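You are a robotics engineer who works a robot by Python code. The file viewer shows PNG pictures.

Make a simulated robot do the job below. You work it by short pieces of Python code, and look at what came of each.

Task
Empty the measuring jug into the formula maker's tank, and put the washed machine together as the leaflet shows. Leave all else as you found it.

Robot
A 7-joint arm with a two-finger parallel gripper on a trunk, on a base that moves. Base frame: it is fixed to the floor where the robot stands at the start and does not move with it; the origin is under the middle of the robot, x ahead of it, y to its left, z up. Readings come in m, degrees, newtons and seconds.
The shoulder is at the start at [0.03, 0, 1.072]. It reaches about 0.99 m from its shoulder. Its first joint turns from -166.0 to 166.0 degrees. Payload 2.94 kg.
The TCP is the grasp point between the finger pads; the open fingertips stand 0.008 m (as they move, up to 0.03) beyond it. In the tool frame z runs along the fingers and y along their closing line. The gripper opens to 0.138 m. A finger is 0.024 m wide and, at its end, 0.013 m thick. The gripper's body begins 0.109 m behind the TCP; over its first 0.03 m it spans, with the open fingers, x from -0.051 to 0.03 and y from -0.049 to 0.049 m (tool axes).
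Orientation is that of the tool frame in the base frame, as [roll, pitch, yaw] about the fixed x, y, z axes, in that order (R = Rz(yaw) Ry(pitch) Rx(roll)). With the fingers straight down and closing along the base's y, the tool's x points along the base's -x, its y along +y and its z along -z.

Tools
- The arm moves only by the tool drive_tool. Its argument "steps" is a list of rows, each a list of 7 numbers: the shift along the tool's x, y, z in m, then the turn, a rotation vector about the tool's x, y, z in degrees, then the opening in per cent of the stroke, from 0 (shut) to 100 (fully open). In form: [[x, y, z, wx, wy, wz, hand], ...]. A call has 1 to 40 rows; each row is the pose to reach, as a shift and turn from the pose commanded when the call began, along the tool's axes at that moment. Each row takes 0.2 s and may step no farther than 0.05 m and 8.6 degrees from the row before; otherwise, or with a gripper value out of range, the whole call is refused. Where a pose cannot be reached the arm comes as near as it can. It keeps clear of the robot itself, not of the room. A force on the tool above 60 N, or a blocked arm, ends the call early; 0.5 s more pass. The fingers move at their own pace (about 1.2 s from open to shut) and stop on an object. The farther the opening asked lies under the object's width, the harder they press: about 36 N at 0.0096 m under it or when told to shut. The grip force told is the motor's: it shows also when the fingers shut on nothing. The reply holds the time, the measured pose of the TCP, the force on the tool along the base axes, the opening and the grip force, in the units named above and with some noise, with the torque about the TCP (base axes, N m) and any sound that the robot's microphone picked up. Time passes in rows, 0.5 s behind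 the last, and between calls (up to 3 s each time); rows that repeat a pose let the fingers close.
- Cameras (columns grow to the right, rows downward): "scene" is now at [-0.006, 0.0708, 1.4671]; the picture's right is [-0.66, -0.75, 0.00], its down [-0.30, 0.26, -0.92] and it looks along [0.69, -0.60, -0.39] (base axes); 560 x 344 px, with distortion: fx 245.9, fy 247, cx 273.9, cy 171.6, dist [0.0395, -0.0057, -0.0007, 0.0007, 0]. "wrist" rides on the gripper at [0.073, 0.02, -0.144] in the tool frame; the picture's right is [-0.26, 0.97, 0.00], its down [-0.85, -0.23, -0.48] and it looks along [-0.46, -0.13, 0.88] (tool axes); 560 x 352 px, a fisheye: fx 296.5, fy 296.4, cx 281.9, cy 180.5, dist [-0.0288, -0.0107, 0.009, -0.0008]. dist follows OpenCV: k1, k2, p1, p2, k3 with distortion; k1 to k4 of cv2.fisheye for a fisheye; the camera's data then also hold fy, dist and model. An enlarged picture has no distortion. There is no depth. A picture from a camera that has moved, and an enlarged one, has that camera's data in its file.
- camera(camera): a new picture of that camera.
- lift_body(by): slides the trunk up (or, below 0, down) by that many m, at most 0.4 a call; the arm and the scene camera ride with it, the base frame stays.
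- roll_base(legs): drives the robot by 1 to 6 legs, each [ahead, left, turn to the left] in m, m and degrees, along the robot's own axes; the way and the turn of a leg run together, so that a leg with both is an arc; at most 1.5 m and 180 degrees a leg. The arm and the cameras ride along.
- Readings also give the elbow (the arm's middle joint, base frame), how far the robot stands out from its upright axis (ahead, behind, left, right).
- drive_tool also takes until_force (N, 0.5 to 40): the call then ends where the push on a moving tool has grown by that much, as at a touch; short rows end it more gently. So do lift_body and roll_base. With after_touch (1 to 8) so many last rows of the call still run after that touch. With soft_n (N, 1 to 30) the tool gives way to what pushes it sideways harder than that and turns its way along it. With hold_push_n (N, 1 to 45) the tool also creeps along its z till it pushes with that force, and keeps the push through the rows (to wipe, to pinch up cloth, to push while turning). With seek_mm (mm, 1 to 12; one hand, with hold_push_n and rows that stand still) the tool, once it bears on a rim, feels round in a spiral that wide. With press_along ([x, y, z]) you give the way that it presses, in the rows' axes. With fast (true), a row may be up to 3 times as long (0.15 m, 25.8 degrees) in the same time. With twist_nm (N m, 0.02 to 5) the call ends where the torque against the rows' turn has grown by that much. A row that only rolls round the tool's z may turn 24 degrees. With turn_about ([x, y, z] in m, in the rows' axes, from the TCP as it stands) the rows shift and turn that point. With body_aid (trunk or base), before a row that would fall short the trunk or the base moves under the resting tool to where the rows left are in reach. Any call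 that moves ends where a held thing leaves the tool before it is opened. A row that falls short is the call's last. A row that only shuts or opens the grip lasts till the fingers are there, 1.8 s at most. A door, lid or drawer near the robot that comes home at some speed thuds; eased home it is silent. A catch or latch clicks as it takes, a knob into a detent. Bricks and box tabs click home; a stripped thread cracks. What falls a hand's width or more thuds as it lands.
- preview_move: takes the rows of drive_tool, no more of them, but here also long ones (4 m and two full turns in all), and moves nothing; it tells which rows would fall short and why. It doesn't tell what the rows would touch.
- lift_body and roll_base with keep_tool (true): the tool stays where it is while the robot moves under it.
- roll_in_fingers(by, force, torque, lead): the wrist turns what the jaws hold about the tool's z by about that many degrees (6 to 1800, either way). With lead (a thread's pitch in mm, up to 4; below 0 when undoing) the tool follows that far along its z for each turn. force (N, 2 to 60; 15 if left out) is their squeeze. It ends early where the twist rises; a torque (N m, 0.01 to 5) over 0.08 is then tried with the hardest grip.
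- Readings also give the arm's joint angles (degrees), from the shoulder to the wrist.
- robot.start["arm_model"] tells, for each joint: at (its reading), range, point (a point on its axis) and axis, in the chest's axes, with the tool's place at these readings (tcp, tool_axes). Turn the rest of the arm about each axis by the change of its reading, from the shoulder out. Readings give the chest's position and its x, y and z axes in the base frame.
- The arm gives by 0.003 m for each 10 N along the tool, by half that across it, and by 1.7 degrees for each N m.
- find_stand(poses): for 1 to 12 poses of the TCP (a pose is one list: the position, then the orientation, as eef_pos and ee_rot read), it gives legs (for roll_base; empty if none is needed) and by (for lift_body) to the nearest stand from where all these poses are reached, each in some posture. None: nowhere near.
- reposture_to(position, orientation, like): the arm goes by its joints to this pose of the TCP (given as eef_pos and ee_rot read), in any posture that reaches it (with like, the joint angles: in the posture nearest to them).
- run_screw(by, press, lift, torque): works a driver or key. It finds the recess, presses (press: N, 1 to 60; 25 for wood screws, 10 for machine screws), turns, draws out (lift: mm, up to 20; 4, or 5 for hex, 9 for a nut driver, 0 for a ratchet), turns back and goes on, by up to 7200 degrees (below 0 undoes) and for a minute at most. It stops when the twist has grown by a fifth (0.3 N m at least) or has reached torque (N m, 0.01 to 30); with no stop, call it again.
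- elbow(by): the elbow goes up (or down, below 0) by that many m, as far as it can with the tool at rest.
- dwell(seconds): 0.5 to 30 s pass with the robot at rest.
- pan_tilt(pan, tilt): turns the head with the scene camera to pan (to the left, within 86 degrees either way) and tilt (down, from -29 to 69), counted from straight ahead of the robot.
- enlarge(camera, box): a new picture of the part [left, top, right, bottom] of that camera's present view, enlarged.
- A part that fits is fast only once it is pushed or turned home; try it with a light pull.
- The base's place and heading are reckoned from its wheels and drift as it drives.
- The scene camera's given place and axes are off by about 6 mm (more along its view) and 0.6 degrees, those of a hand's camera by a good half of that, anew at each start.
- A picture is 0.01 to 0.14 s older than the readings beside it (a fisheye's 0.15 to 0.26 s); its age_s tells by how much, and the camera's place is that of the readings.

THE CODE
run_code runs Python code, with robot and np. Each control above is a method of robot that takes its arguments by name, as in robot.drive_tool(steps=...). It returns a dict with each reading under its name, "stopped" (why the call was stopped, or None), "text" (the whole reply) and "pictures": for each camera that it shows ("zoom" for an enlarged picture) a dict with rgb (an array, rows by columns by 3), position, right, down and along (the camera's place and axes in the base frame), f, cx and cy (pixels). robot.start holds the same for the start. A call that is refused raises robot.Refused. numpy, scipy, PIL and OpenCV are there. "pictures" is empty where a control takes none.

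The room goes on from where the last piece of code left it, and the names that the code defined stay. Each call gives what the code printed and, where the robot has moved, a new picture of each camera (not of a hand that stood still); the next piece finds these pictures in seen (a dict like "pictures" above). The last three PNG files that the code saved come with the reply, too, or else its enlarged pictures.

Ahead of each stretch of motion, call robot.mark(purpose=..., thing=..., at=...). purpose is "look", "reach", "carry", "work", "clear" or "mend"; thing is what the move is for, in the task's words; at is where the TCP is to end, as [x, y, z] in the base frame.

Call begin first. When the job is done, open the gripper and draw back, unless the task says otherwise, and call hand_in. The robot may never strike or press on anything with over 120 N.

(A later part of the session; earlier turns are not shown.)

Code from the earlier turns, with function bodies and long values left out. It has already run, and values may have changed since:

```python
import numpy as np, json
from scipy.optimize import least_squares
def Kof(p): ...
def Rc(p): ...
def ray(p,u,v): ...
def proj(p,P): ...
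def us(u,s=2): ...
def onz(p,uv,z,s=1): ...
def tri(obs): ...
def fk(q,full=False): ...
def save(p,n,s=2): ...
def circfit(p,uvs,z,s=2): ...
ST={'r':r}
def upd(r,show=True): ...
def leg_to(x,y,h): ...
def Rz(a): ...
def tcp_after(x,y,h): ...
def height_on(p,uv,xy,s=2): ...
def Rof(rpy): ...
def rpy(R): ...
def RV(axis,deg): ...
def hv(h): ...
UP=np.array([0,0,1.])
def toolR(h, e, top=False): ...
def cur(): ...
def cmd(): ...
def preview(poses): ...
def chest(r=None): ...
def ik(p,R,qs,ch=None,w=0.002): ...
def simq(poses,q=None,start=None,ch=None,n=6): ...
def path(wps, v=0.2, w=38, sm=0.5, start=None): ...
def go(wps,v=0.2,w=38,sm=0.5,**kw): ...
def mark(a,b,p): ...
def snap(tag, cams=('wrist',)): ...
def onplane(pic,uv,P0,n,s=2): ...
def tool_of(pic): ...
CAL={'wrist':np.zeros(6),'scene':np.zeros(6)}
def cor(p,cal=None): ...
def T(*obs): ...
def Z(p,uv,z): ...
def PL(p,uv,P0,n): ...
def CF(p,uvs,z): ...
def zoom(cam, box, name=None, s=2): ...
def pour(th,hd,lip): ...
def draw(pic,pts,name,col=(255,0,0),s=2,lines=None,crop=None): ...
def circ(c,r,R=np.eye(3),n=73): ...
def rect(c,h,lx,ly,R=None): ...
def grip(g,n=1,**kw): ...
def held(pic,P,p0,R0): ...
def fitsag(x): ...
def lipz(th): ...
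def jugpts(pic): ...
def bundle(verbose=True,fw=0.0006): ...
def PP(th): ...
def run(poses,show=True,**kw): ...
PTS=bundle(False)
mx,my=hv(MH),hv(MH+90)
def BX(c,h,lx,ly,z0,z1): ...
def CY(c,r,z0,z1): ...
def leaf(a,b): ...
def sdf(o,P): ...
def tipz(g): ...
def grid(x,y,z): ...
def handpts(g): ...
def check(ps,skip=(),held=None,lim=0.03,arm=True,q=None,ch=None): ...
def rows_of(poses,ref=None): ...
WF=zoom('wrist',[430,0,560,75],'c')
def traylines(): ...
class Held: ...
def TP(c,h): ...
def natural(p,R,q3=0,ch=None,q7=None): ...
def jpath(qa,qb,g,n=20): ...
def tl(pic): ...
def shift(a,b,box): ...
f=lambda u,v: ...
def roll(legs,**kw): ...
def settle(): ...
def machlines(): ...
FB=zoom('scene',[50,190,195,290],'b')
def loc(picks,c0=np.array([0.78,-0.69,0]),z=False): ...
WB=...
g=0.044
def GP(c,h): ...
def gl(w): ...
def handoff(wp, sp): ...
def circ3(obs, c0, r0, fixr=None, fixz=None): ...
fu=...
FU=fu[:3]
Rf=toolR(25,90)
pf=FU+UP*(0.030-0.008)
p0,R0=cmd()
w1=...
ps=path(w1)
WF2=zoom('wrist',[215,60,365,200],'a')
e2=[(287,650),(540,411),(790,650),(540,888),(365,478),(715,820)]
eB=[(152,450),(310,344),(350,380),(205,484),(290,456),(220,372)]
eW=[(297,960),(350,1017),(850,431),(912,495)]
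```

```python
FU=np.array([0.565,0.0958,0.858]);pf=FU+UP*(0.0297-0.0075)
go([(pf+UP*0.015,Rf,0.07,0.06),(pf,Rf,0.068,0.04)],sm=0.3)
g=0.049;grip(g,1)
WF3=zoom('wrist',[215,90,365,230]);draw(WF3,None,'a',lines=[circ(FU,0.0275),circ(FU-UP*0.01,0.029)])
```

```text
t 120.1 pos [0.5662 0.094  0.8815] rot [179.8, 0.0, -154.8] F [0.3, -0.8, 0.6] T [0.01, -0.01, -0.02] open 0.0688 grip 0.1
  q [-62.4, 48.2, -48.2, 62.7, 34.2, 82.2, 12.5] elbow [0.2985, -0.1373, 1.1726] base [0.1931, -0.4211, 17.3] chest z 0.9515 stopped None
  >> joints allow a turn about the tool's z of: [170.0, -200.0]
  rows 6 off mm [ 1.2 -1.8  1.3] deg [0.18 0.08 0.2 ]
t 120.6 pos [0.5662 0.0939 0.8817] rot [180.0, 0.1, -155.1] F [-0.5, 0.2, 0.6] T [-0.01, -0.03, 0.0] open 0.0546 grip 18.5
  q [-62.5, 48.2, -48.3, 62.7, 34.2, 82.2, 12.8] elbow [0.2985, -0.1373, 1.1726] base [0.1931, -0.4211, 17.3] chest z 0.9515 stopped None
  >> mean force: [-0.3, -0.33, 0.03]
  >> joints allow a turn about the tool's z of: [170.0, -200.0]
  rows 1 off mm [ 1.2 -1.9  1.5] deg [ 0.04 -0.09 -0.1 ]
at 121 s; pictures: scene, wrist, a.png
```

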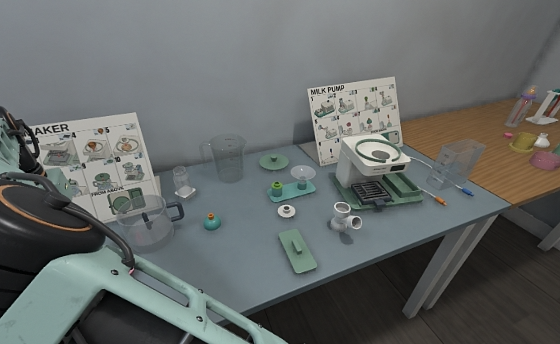

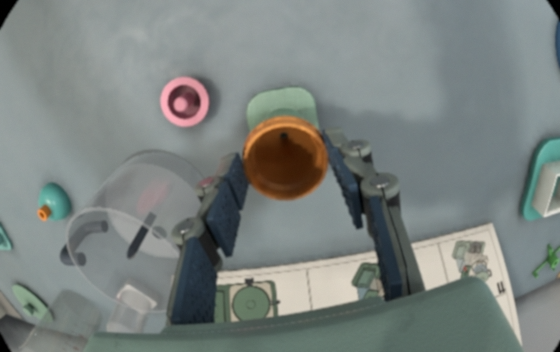

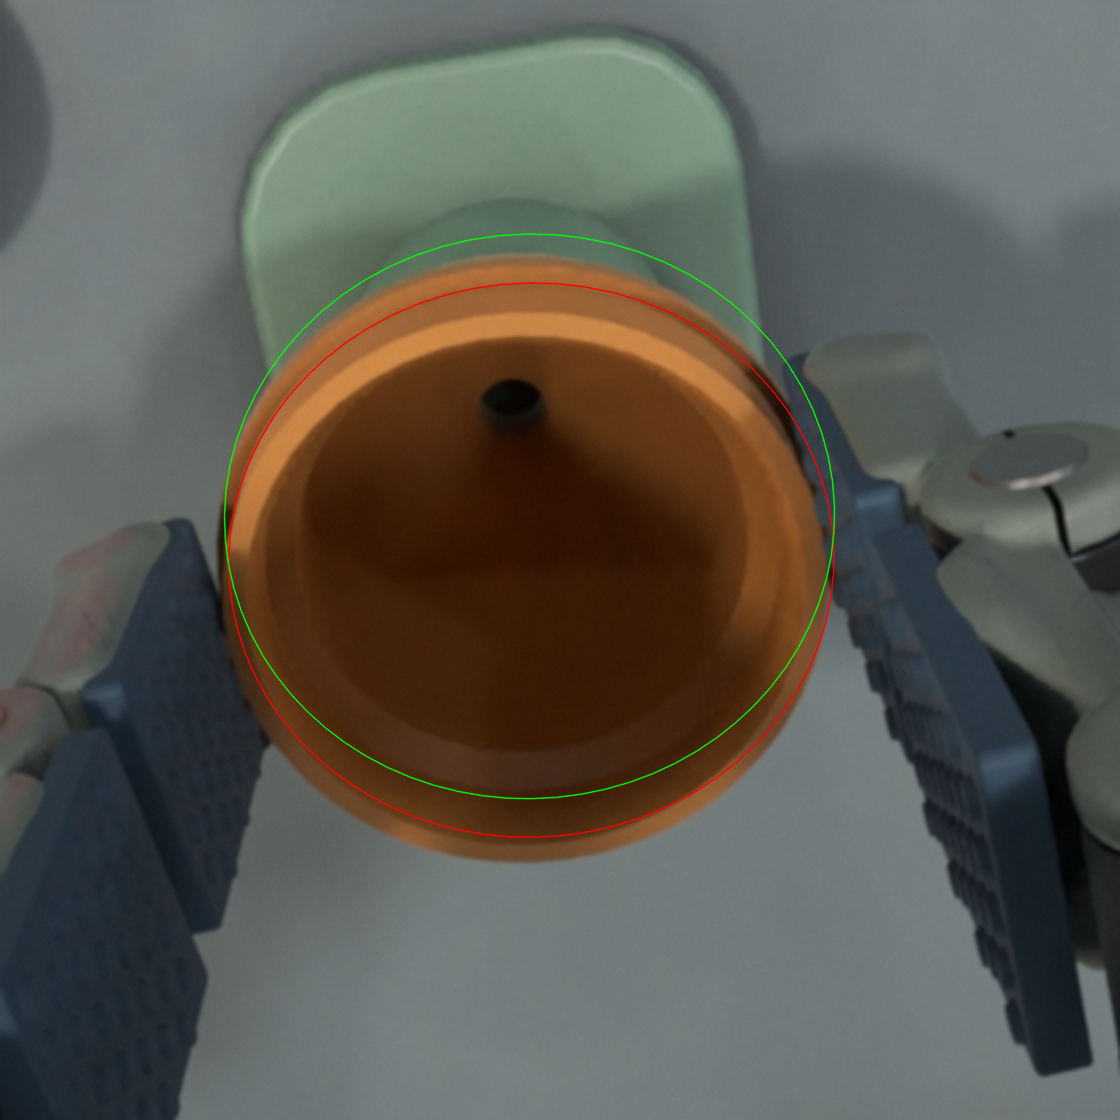

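```python
HOLE=WB([0.7648,-0.6897,0.951]);RING=WB([0.7856,-0.6867,0.951])
mark('carry','funnel',HOLE+UP*0.035)
def lift(by,**kw):
    c=cmd();r=upd(robot.lift_body(by=by,**kw));settle();return r
lift(0.2)
WF4=zoom('wrist',[215,90,365,230],'a')
def intool(pic):
    p,R=tool_of(pic);q=cor(pic);F=np.diag([-1,1,-1.])
    # a copy of the picture in the frame of a tool that points straight down at the origin (heading 0)
    o=dict(q);o['position']=F@R.T@(q['position']-p)
    for k in ('right','down','along'): o[k]=F@R.T@q[k]
    o['cam']='none';o['Rb']=np.eye(3);return o
CAL['none']=np.zeros(6)
it=intool(WF3);e3=[(224,590),(525,313),(828,590),(525,861),(310,395),(740,780)]
x=circ3([(it,e3)],[0,0,-0.022],0.0275,fixr=0.0275);print([Z(it,(511,397),x[2]-dz) for dz in (0.05,0.06,0.07)])
```

```text
t 123.6 pos [0.565  0.0944 1.0818] rot [180.0, 0.1, -155.1] F [0.0, 0.0, -0.1] T [-0.01, -0.01, -0.02] open 0.0546 grip 18.4
  q [-63.0, 48.6, -49.5, 62.7, 35.2, 82.5, 12.4] elbow [0.2956, -0.1381, 1.3716] base [0.1931, -0.421, 17.3] chest z 1.1496 stopped None
circ [ 0.0018  0.     -0.0235  0.0275] max mm 0.1
[array([-0.0007, -0.0002, -0.0735]), array([ 0.0027, -0.001 , -0.0835]), array([ 0.0062, -0.0018, -0.0935])]
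at 124 s; pictures: scene, wrist, a.png
```

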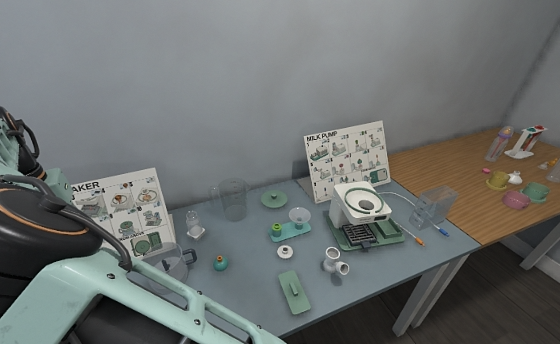

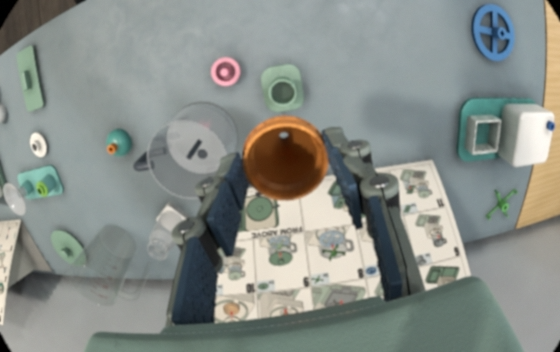

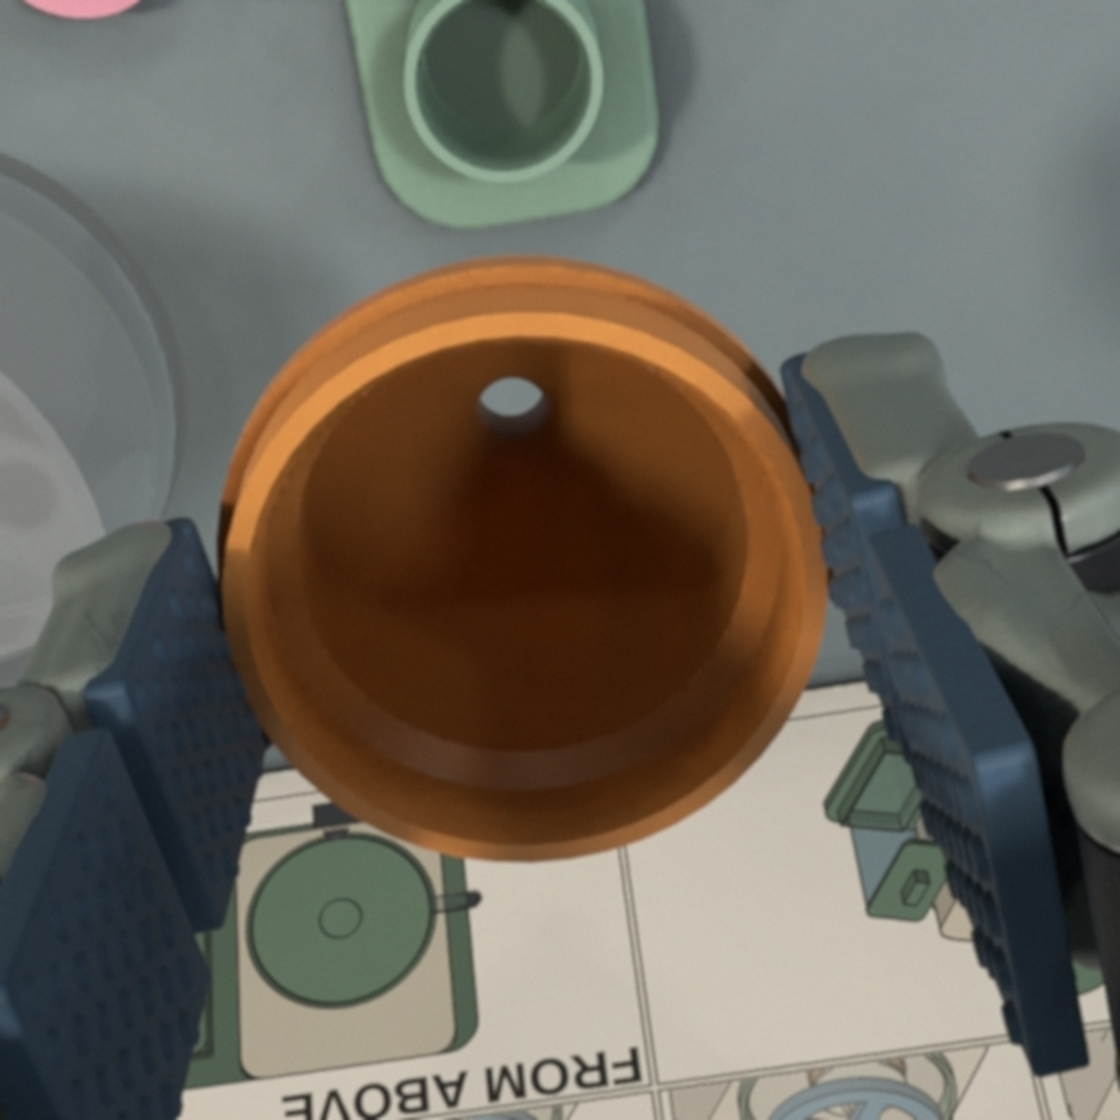

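```python
WC3=zoom('wrist',[125,92,250,205],'a')
WW0=zoom('wrist',[462,0,525,66]);WS0=zoom('wrist',[478,180,525,226]);WD0=zoom('wrist',[10,118,70,205])
Rf2=toolR(-10,90);cF=np.array([-0.0018,0,0.0235])
def FP(c,R=Rf2): return (np.array(c)-R@cF,R,g)
wps=[FP([0.72,-0.25,1.07],toolR(10,90)),FP(HOLE+UP*0.115),FP(HOLE+UP*0.085)+(0.1,)]
ps=path(wps);check(ps,held=(0.055,np.array([[0,0,0.1]])));
run(ps);settle()
WF5=zoom('wrist',[190,20,390,230]);c=tool_of(WF5)[0]+tool_of(WF5)[1]@cF
draw(WF5,None,'b',lines=[circ(HOLE,0.026),circ(RING+UP*0.008,0.064),circ(c,0.0275)])
SF5=zoom('scene',[320,140,410,225]);draw(SF5,None,'c',lines=[circ(HOLE,0.026),circ(RING+UP*0.008,0.064),circ(c,0.0275)])
```

```text
rows 25 near {'head': (0.0005, 24)}
  ik err 0.0 q end [ 17.  52. -55.  65.  41.  81. -39.] min [-63.  35. -60.  64.  31.  74. -39.] max [ 17.  52. -50.  89.  41.  84.  12.]
t 129.0 pos [ 0.7656 -0.6857  1.0605] rot [179.9, 0.3, 170.3] F [0.9, -0.3, 0.3] T [0.0, 0.03, -0.02] open 0.0546 grip 18.7
  q [17.1, 51.6, -55.2, 65.6, 40.8, 81.2, -39.2] elbow [0.5177, -0.4364, 1.361] base [0.1931, -0.4211, 17.3] chest z 1.1514 stopped None
  >> joints allow a turn about the tool's z of: [220.0, -150.0]
  rows 25 off mm [1.6 1.2 1. ] deg [ 0.05 -0.31  0.3 ]
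at 129 s; pictures: scene, wrist, a.png, b.png, c.png
```

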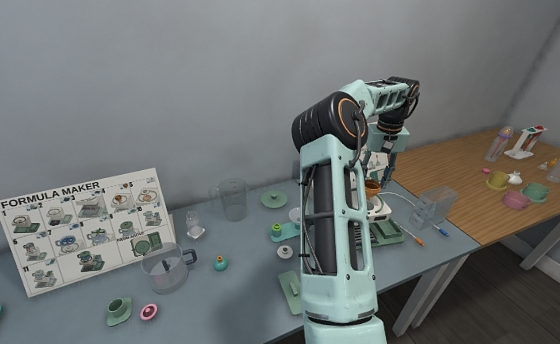

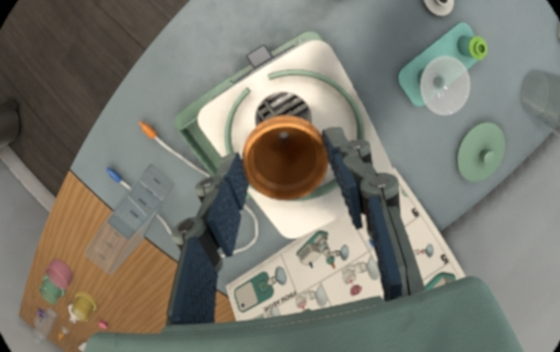

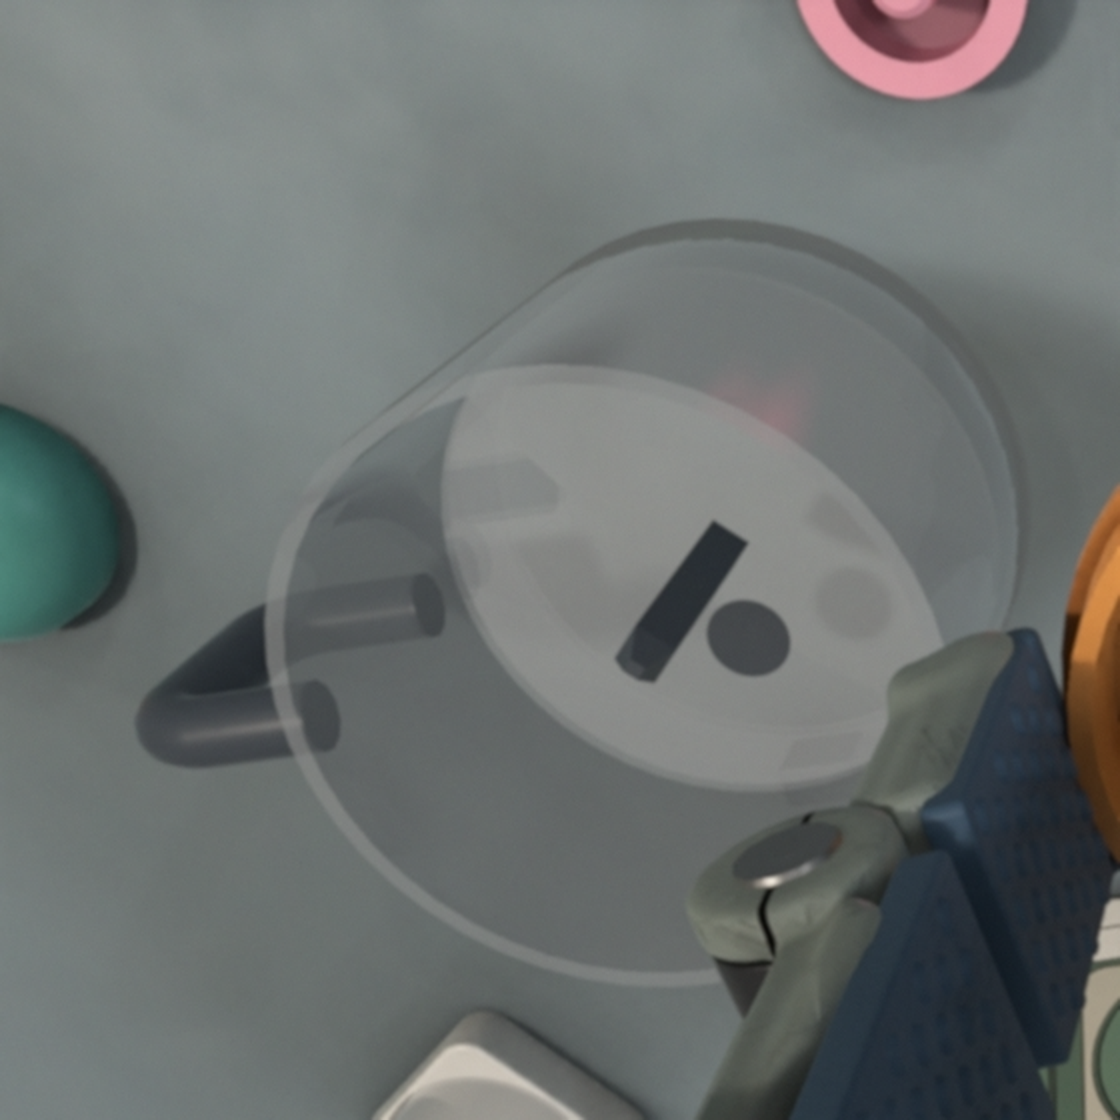

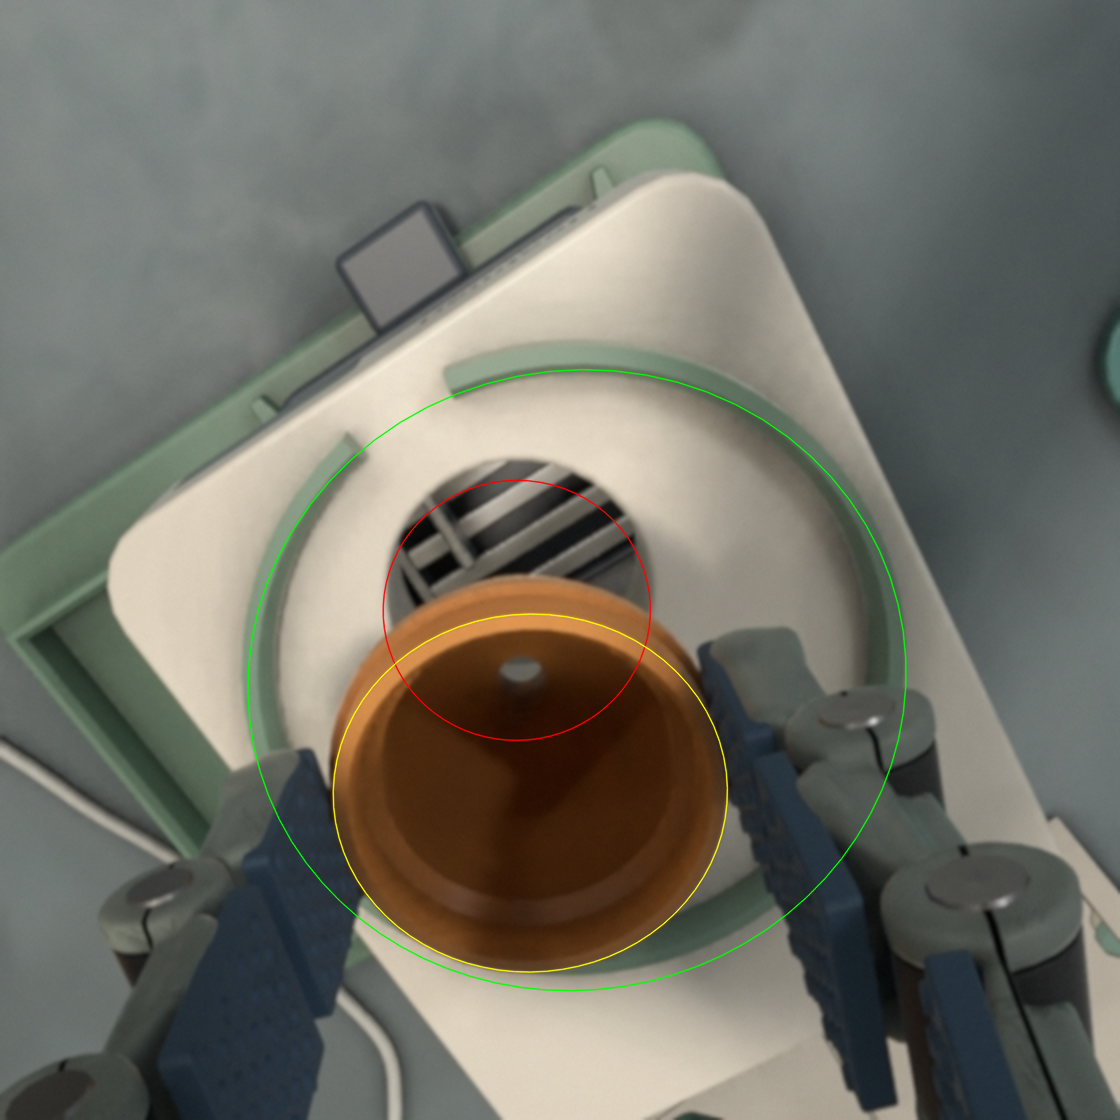

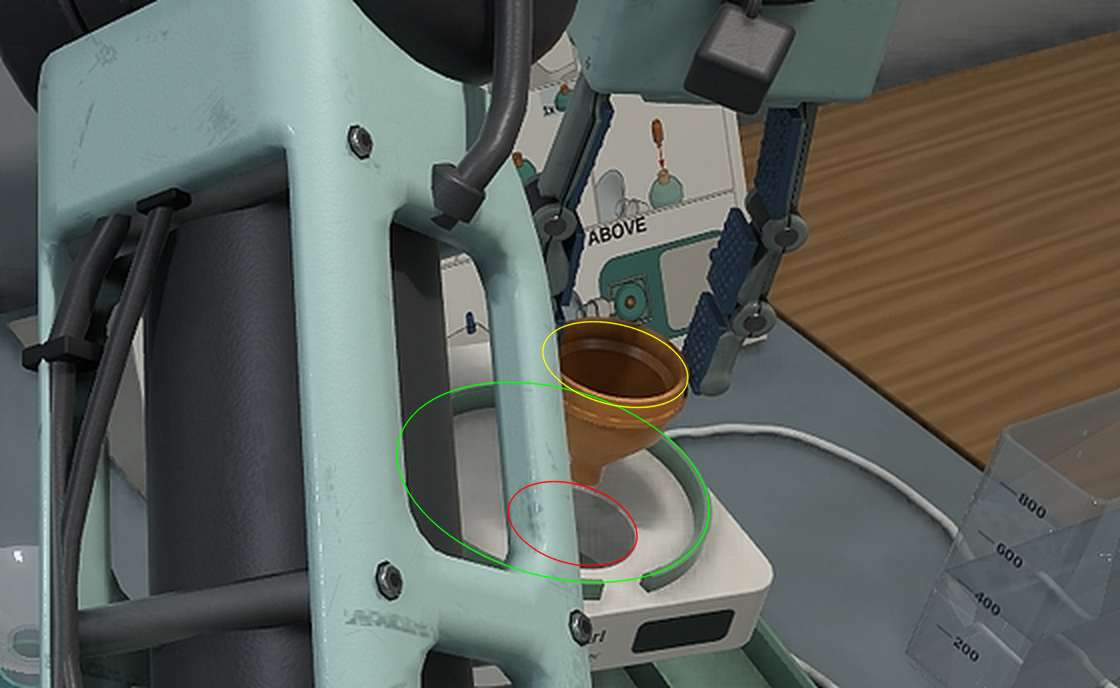

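```python
WF6=zoom('wrist',[190,20,390,230]);print(WF5['age_s'],WF6['age_s'],WF6['position']-WF5['position'],shift(WF5,WF6,(100,50,400,280)),tool_of(WF6)[0],rpy(tool_of(WF6)[1]))
eR=[(443,369),(575,339),(790,420),(902,650),(347,433),(243,660),(280,515),(680,955)]
x=circ3([(WF5,eR)],RING+UP*0.008,0.064,fixr=0.064);print(x[:3]-RING-UP*0.008)
x=circ3([(WF5,[(385,590),(515,458),(652,585),(420,497),(612,497)])],HOLE,0.026,fixz=x[2]-0.008);print(x[:3]-HOLE)
print([Z(WF5,uv,0.8055)-WB(P) for uv,P in [((597,169),[0.7081,-0.6381,0.805]),((257,401),[0.7203,-0.7493,0.8058])]])
WF7=zoom('wrist',[400,0,540,200]);draw(WF7,[WB(PTS[k]) for k in ('valve','knob','disc')],'a')
WF8=zoom('wrist',[90,100,310,330]);draw(WF8,[WB(PTS[k]) for k in ('dot','lc','oplug','bplug','t8','t2','f8','sFR')],'b')
```

```text
0.184 0.184 [0. 0. 0.] [ 0.0047 -0.0015] [ 0.7649 -0.6861  1.0596] [179.9674   0.1989 170.2202]
circ [ 0.7824 -0.6832  0.9585  0.064 ] max mm 0.6
[-0.0042  0.001  -0.0005]
circ [ 0.7622 -0.6852  0.9505  0.0259] max mm 0.3
[-0.0036  0.002  -0.0005]
[array([-0.0017,  0.0009,  0.0005]), array([-0.0019,  0.0018, -0.0003])]
at 129 s; pictures: a.png, b.png
```

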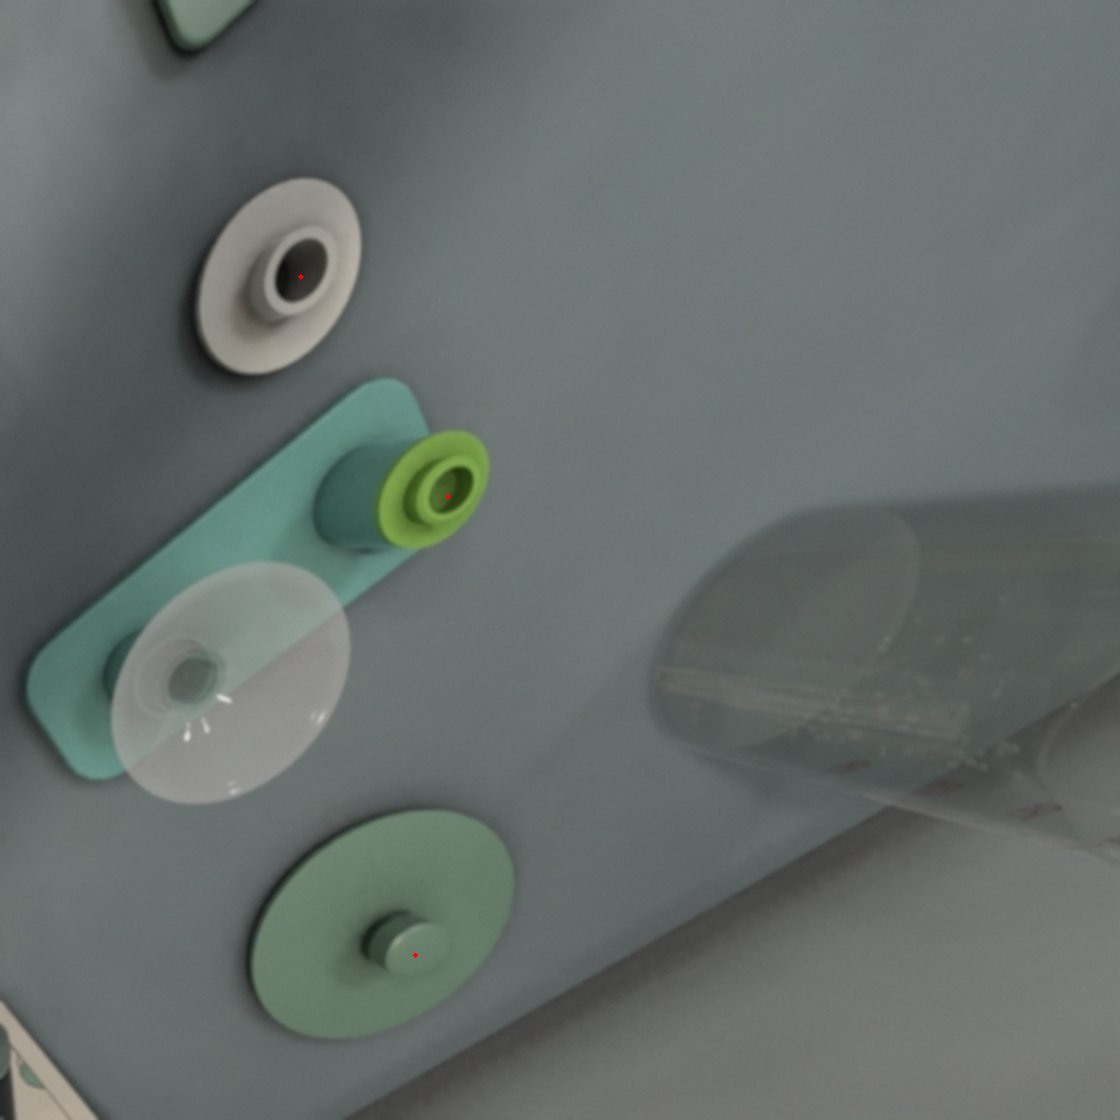

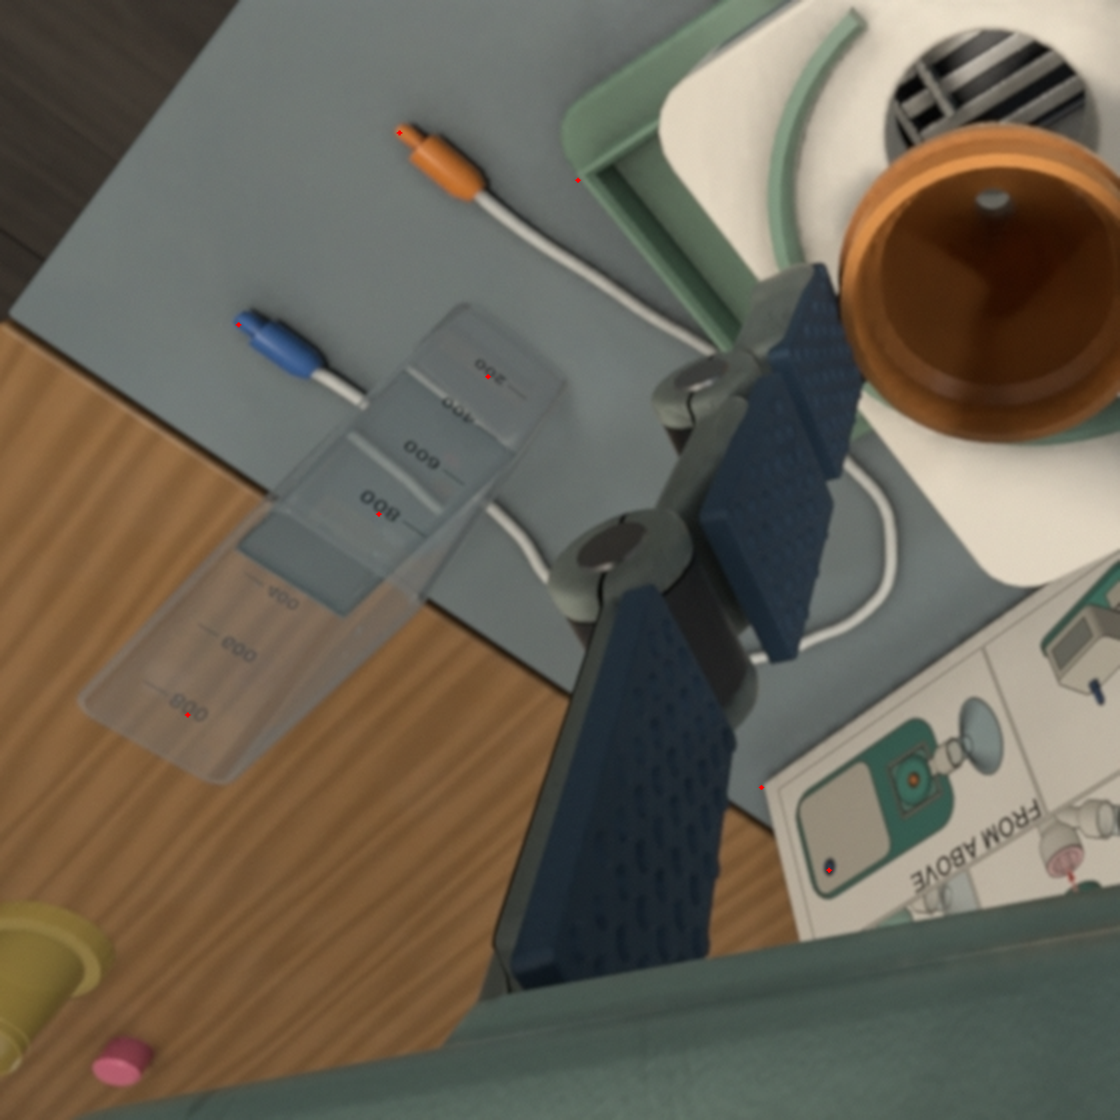

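```python
HO=np.array([0.7623,-0.6856,0.951])
def rest(): upd(robot.dwell(seconds=0.5),False)
go([FP(HO+UP*0.07)+(0.05,),FP(HO+UP*0.04)+(0.05,)],sm=0.4);rest()
WF9=zoom('wrist',[190,50,390,240]);c=tool_of(WF9)[0]+tool_of(WF9)[1]@cF;print(c)
RG_=HO+mx*0.0207
draw(WF9,None,'a',lines=[circ(HO,0.026),circ(RG_+UP*0.008,0.064),circ(c,0.0275)])
```

```text
t 130.7 pos [ 0.7598 -0.6864  1.0152] rot [-180.0, -0.1, 169.8] F [-0.6, -0.5, 0.0] T [0.02, 0.01, -0.03] open 0.0546 grip 17.9
  q [16.6, 53.2, -53.3, 70.5, 41.6, 75.5, -40.6] elbow [0.5228, -0.4339, 1.3533] base [0.1931, -0.4211, 17.3] chest z 1.1514 stopped None
  >> joints allow a turn about the tool's z of: [220.0, -170.0]
  rows 7 off mm [-0.7 -1.1  0.7] deg [ 0.02  0.1  -0.2 ]
[ 0.7618 -0.6858  0.991 ]
at 131 s; pictures: scene, wrist, a.png
```

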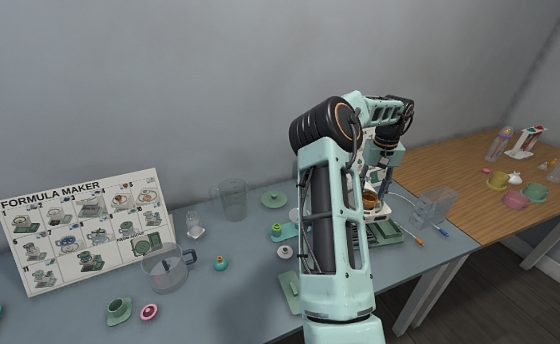

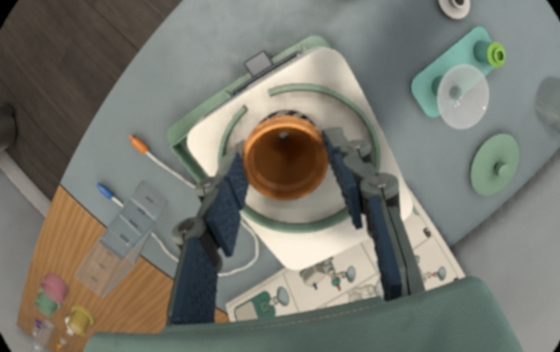

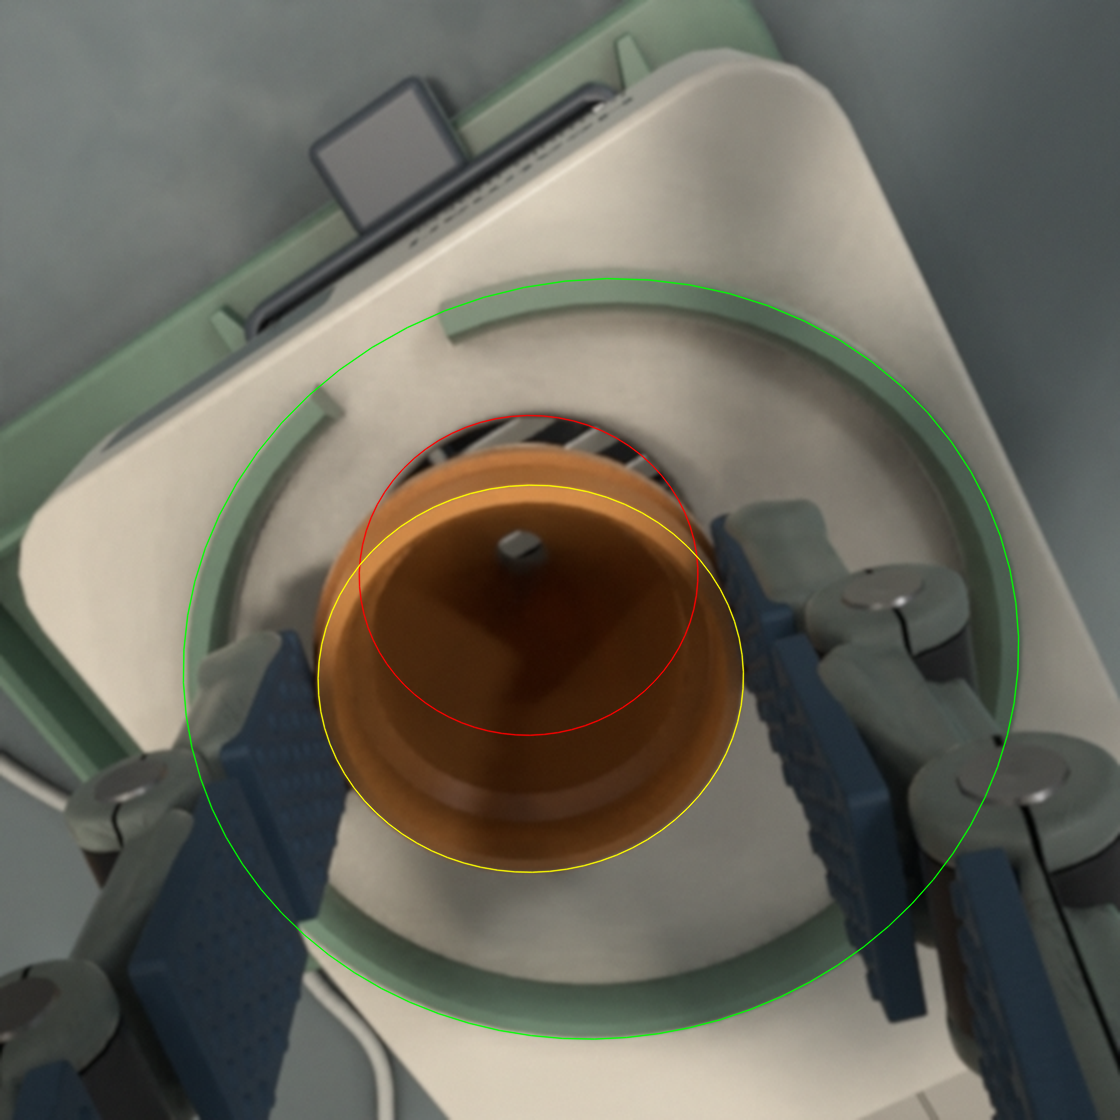

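```python
go([FP(HO+UP*0.007)+(0.022,)],sm=0.2,until_force=6)
print('rim above top',(cur()[0]+cur()[1]@cF-HO)*1000)
WF10=zoom('wrist',[190,50,390,240],'a')
```

```text
t 133.7 pos [ 0.7612 -0.686   0.9857] rot [-180.0, -0.1, 169.8] F [0.7, -0.1, -0.4] T [0.02, -0.01, 0.02] open 0.0546 grip 18.4
  q [16.8, 54.8, -51.6, 72.3, 42.4, 72.2, -41.2] elbow [0.5288, -0.4354, 1.3417] base [0.1931, -0.4211, 17.3] chest z 1.1513 stopped stopped in row 9: the force on the tool changed by as much as was asked; the commanded pose now lies on the row's line, as far along as the tool got
  >> joints allow a turn about the tool's z of: [220.0, -180.0]
  >> stopped in row 9: the force on the tool changed by as much as was asked; the commanded pose now lies on the row's line, as far along as the tool got
rim above top [ 0.6312 -0.7115 11.1969]
at 134 s; pictures: scene, wrist, a.png
```

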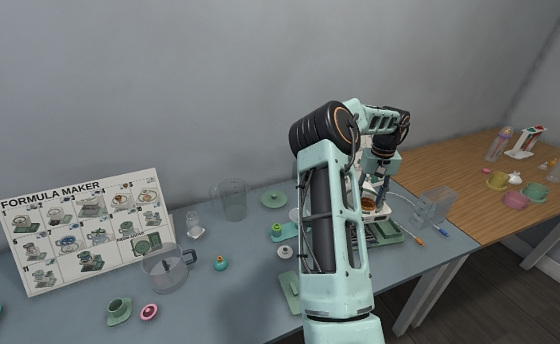

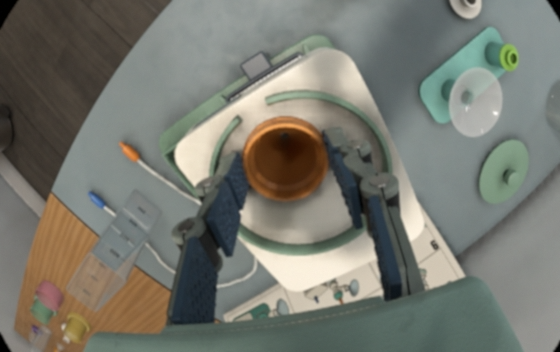

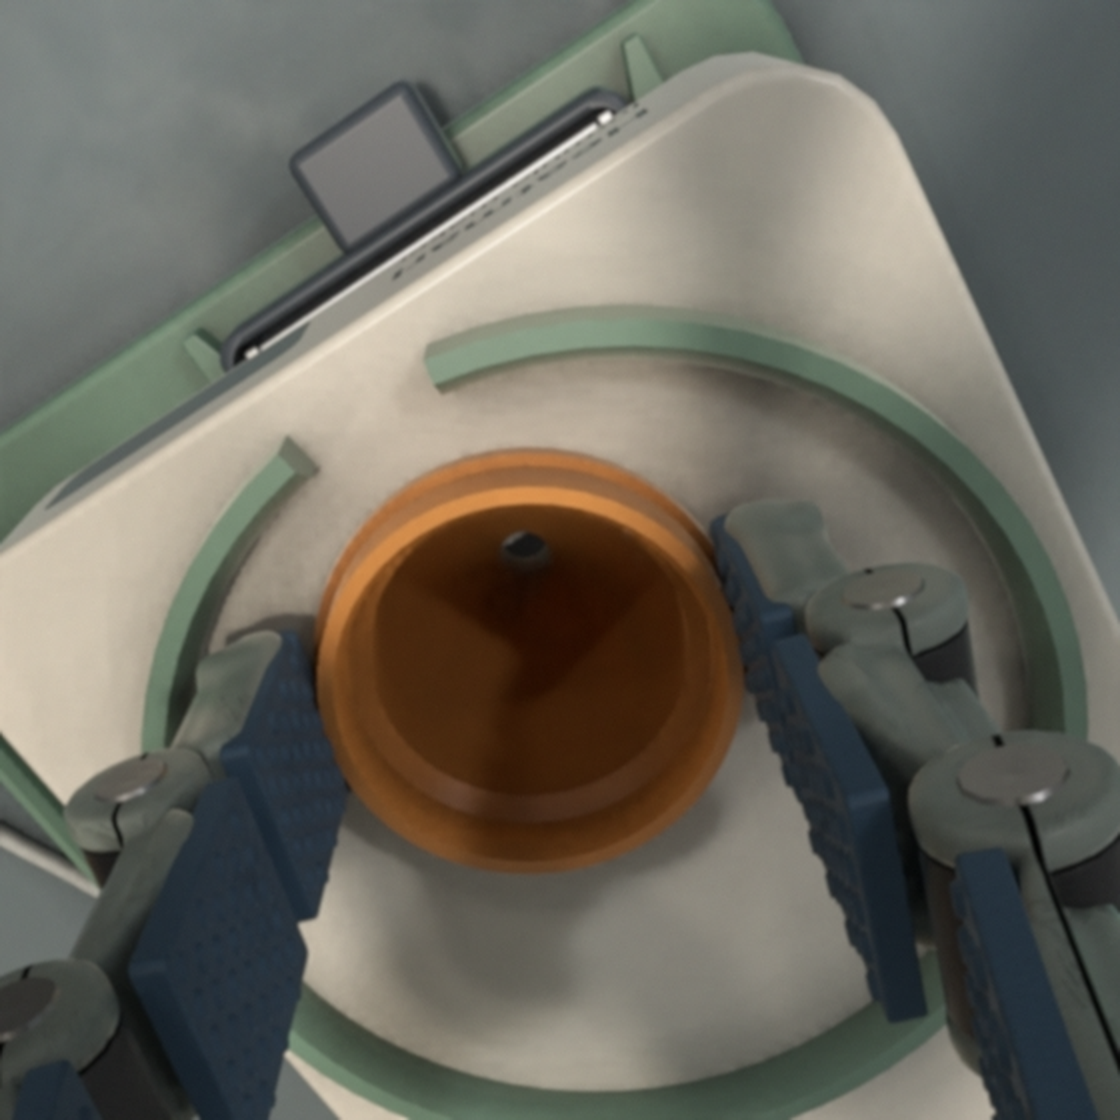

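```python
FUNC=cur()[0]+cur()[1]@cF
DC=WB(PTS['disc']);Rd=toolR(0,90);pd=DC+UP*(0.0295-0.009)
p0,R0=cmd();mark('clear','funnel',p0+UP*0.05)
grip(0.062,1,show=False)
ps=path([(p0+UP*0.05,R0,0.062,0.12),((0.73,-0.5,1.02),Rd,0.045),(pd+UP*0.1,Rd,0.042),(pd+UP*0.035,Rd,0.042,0.12)]);check(ps)
run(ps[:3],show=False);mark('reach','funnel cover',pd);run(ps[3:]);rest();settle()
WD2=zoom('wrist',[225,70,345,190],'a')
SF6=zoom('scene',[330,175,400,230],'b')
```

```text
rows 16 near {'col': (0.0216, 0), 'head': (0.0022, 0)}
  ik err 0.0 q end [-16.  52. -44. 103.  49.  47. -36.] min [-18.  41. -55.  71.  36.  47. -41.] max [ 16.  54. -44. 103.  49.  75. -33.]
t 138.7 pos [ 0.721  -0.4057  0.8615] rot [-180.0, -0.1, -180.0] F [-0.1, 0.1, -1.1] T [-0.02, 0.01, 0.0] open 0.0435 grip 0.0
  q [-15.6, 51.6, -44.2, 102.3, 48.1, 47.2, -35.4] elbow [0.4845, -0.2688, 1.357] base [0.1931, -0.421, 17.3] chest z 1.1498 stopped None
  >> joints allow a turn about the tool's z of: [220.0, -220.0]
  rows 13 off mm [ 1.2 -0.   2.2] deg [-0.   0.1  0. ]
at 139 s; pictures: scene, wrist, a.png, b.png
```

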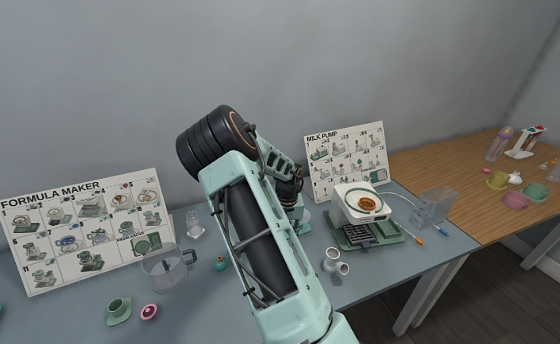

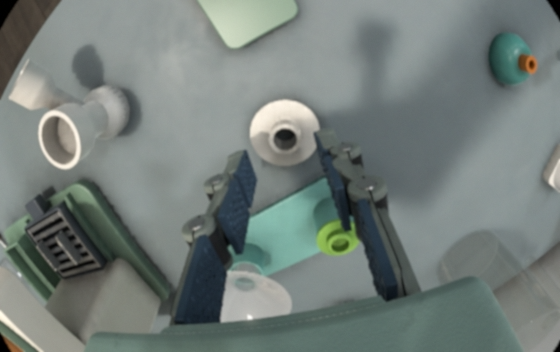

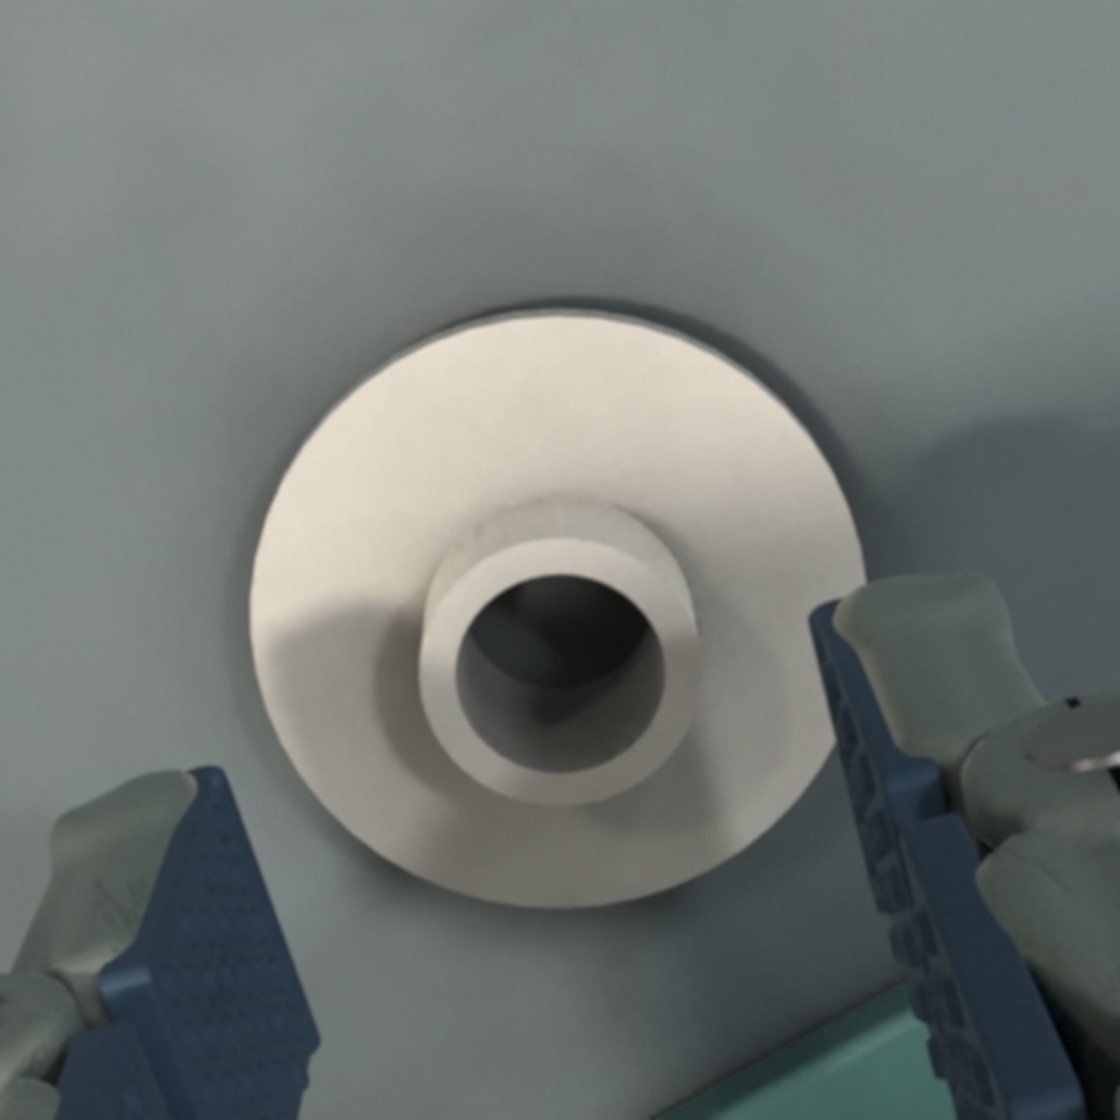

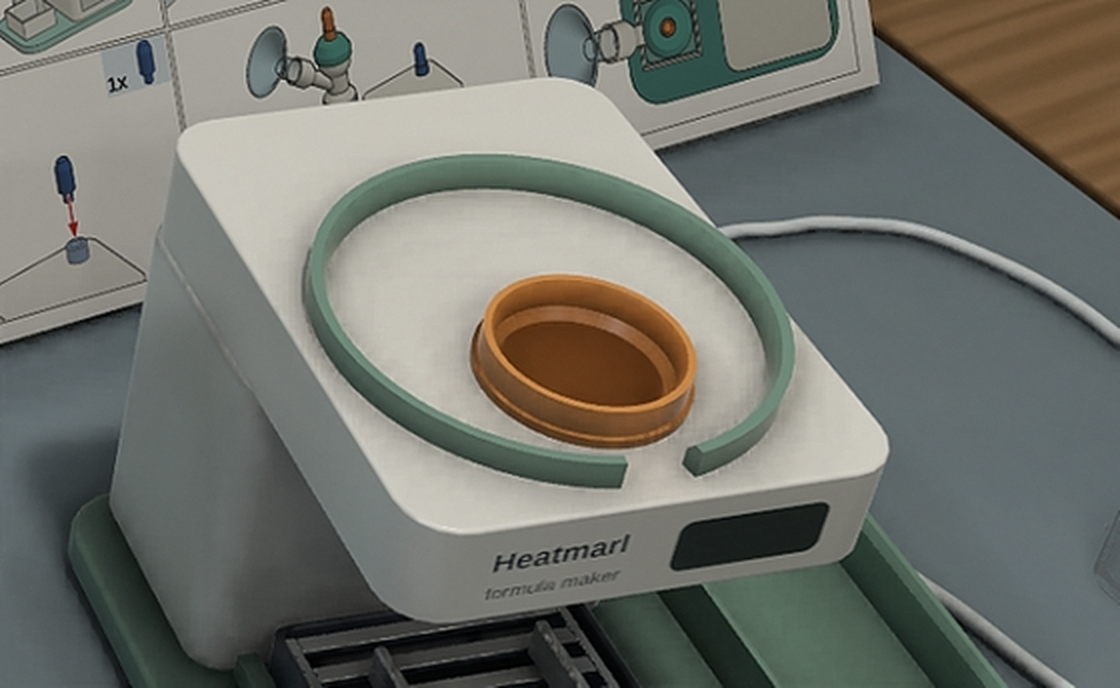

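```python
ek=[(418,670),(560,536),(700,670),(560,806)];ed=[(249,610),(560,315),(866,580),(560,908)]
for z in (0.800,0.804): print(z,CF(WD2,ek,z),[CF(WD2,ed,z-dz) for dz in (0.010,0.013)])
print(T((WF7,(302,270)),(WD2,(560,672))))
```

```text
0.8 (array([ 0.719 , -0.4051]), np.float64(0.012122543825213583), np.float64(5.398874735403243e-05)) [(array([ 0.7184, -0.4049]), np.float64(0.027457797711931686), np.float64(2.2561458691040814e-06)), (array([ 0.7194, -0.4051]), np.float64(0.02783264352794708), np.float64(2.286946119998967e-06))]
0.804 (array([ 0.7176, -0.4048]), np.float64(0.011891366027301656), np.float64(5.295917798614491e-05)) [(array([ 0.717 , -0.4046]), np.float64(0.026958003290593446), np.float64(2.2150788848290803e-06)), (array([ 0.718 , -0.4048]), np.float64(0.02733284910660108), np.float64(2.2458791273383127e-06))]
(array([ 0.718 , -0.4046,  0.8031]), [0.0003, 0.0003])
at 139 s; pictures: none, as the robot has not moved
```

```python
DC=np.array([0.7182,-0.4048,0.8025]);pd=DC+UP*(0.0297-0.009)
go([(pd+UP*0.012,Rd,0.038,0.06),(pd,Rd,0.036,0.04)],sm=0.3)
g=0.016;grip(g,1)
WD3=zoom('wrist',[225,90,345,215],'a')
mark('carry','funnel cover',FUNC+UP*0.035)
Rd2=toolR(-10,90)
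ps=path([(pd+UP*0.06,Rd,g,0.13),((0.73,-0.48,1.02),toolR(-4,90),g),(FUNC+UP*0.095+[-0.005,0.03,0],Rd2,g),(FUNC+UP*0.062,Rd2,g,0.08)]);check(ps,held=(0.024,circ([0,0,0.042],0.0275,n=9)),skip=('table',))
if 0.02<ST['r']['opening']<0.027:
    run(ps);rest();settle()
    WD4=zoom('wrist',[190,50,390,240],'b')
```

```text
t 140.6 pos [ 0.7182 -0.4057  0.8231] rot [179.8, 0.2, 180.0] F [0.3, 0.8, 0.7] T [0.0, 0.01, -0.01] open 0.036 grip 0.1
  q [-13.2, 54.5, -40.2, 102.7, 51.2, 42.7, -38.1] elbow [0.5027, -0.2746, 1.34] base [0.1931, -0.4211, 17.3] chest z 1.1499 stopped None
  >> joints allow a turn about the tool's z of: [220.0, -220.0]
  rows 6 off mm [ 0.  -0.9 -0.1] deg [ 0.2 -0.2  0. ]
t 141.8 pos [ 0.7182 -0.4055  0.8232] rot [179.8, 0.3, 180.0] F [-0.8, -0.4, -0.9] T [-0.01, -0.01, 0.0] open 0.0235 grip 21.7
  q [-13.2, 54.5, -40.2, 102.7, 51.3, 42.7, -38.1] elbow [0.5027, -0.2746, 1.34] base [0.1931, -0.4211, 17.3] chest z 1.1499 stopped None
  >> mean force: [0.29, -0.11, 0.17]
  >> joints allow a turn about the tool's z of: [220.0, -220.0]
  rows 1 off mm [ 0.  -0.7 -0. ] deg [ 0.2 -0.3  0. ]
rows 17 near {'head': (0.0232, 16)}
  ik err 0.0 q end [ 17.  53. -52.  69.  40.  77. -40.] min [-16.  41. -56.  69.  36.  43. -40.] max [ 17.  54. -41. 103.  51.  77. -32.]
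t 145.7 pos [ 0.7635 -0.6869  1.0232] rot [179.5, 0.2, 170.0] F [-0.1, -0.8, 0.0] T [0.0, -0.02, -0.01] open 0.0235 grip 21.9
  q [17.3, 52.7, -52.9, 69.4, 41.3, 76.4, -40.4] elbow [0.5243, -0.4364, 1.3531] base [0.1931, -0.4211, 17.3] chest z 1.1511 stopped None
  >> joints allow a turn about the tool's z of: [220.0, -150.0]
  rows 17 off mm [ 0.6 -0.6 -1. ] deg [ 0.46 -0.28  0.  ]
at 146 s; pictures: scene, wrist, a.png, b.png
```

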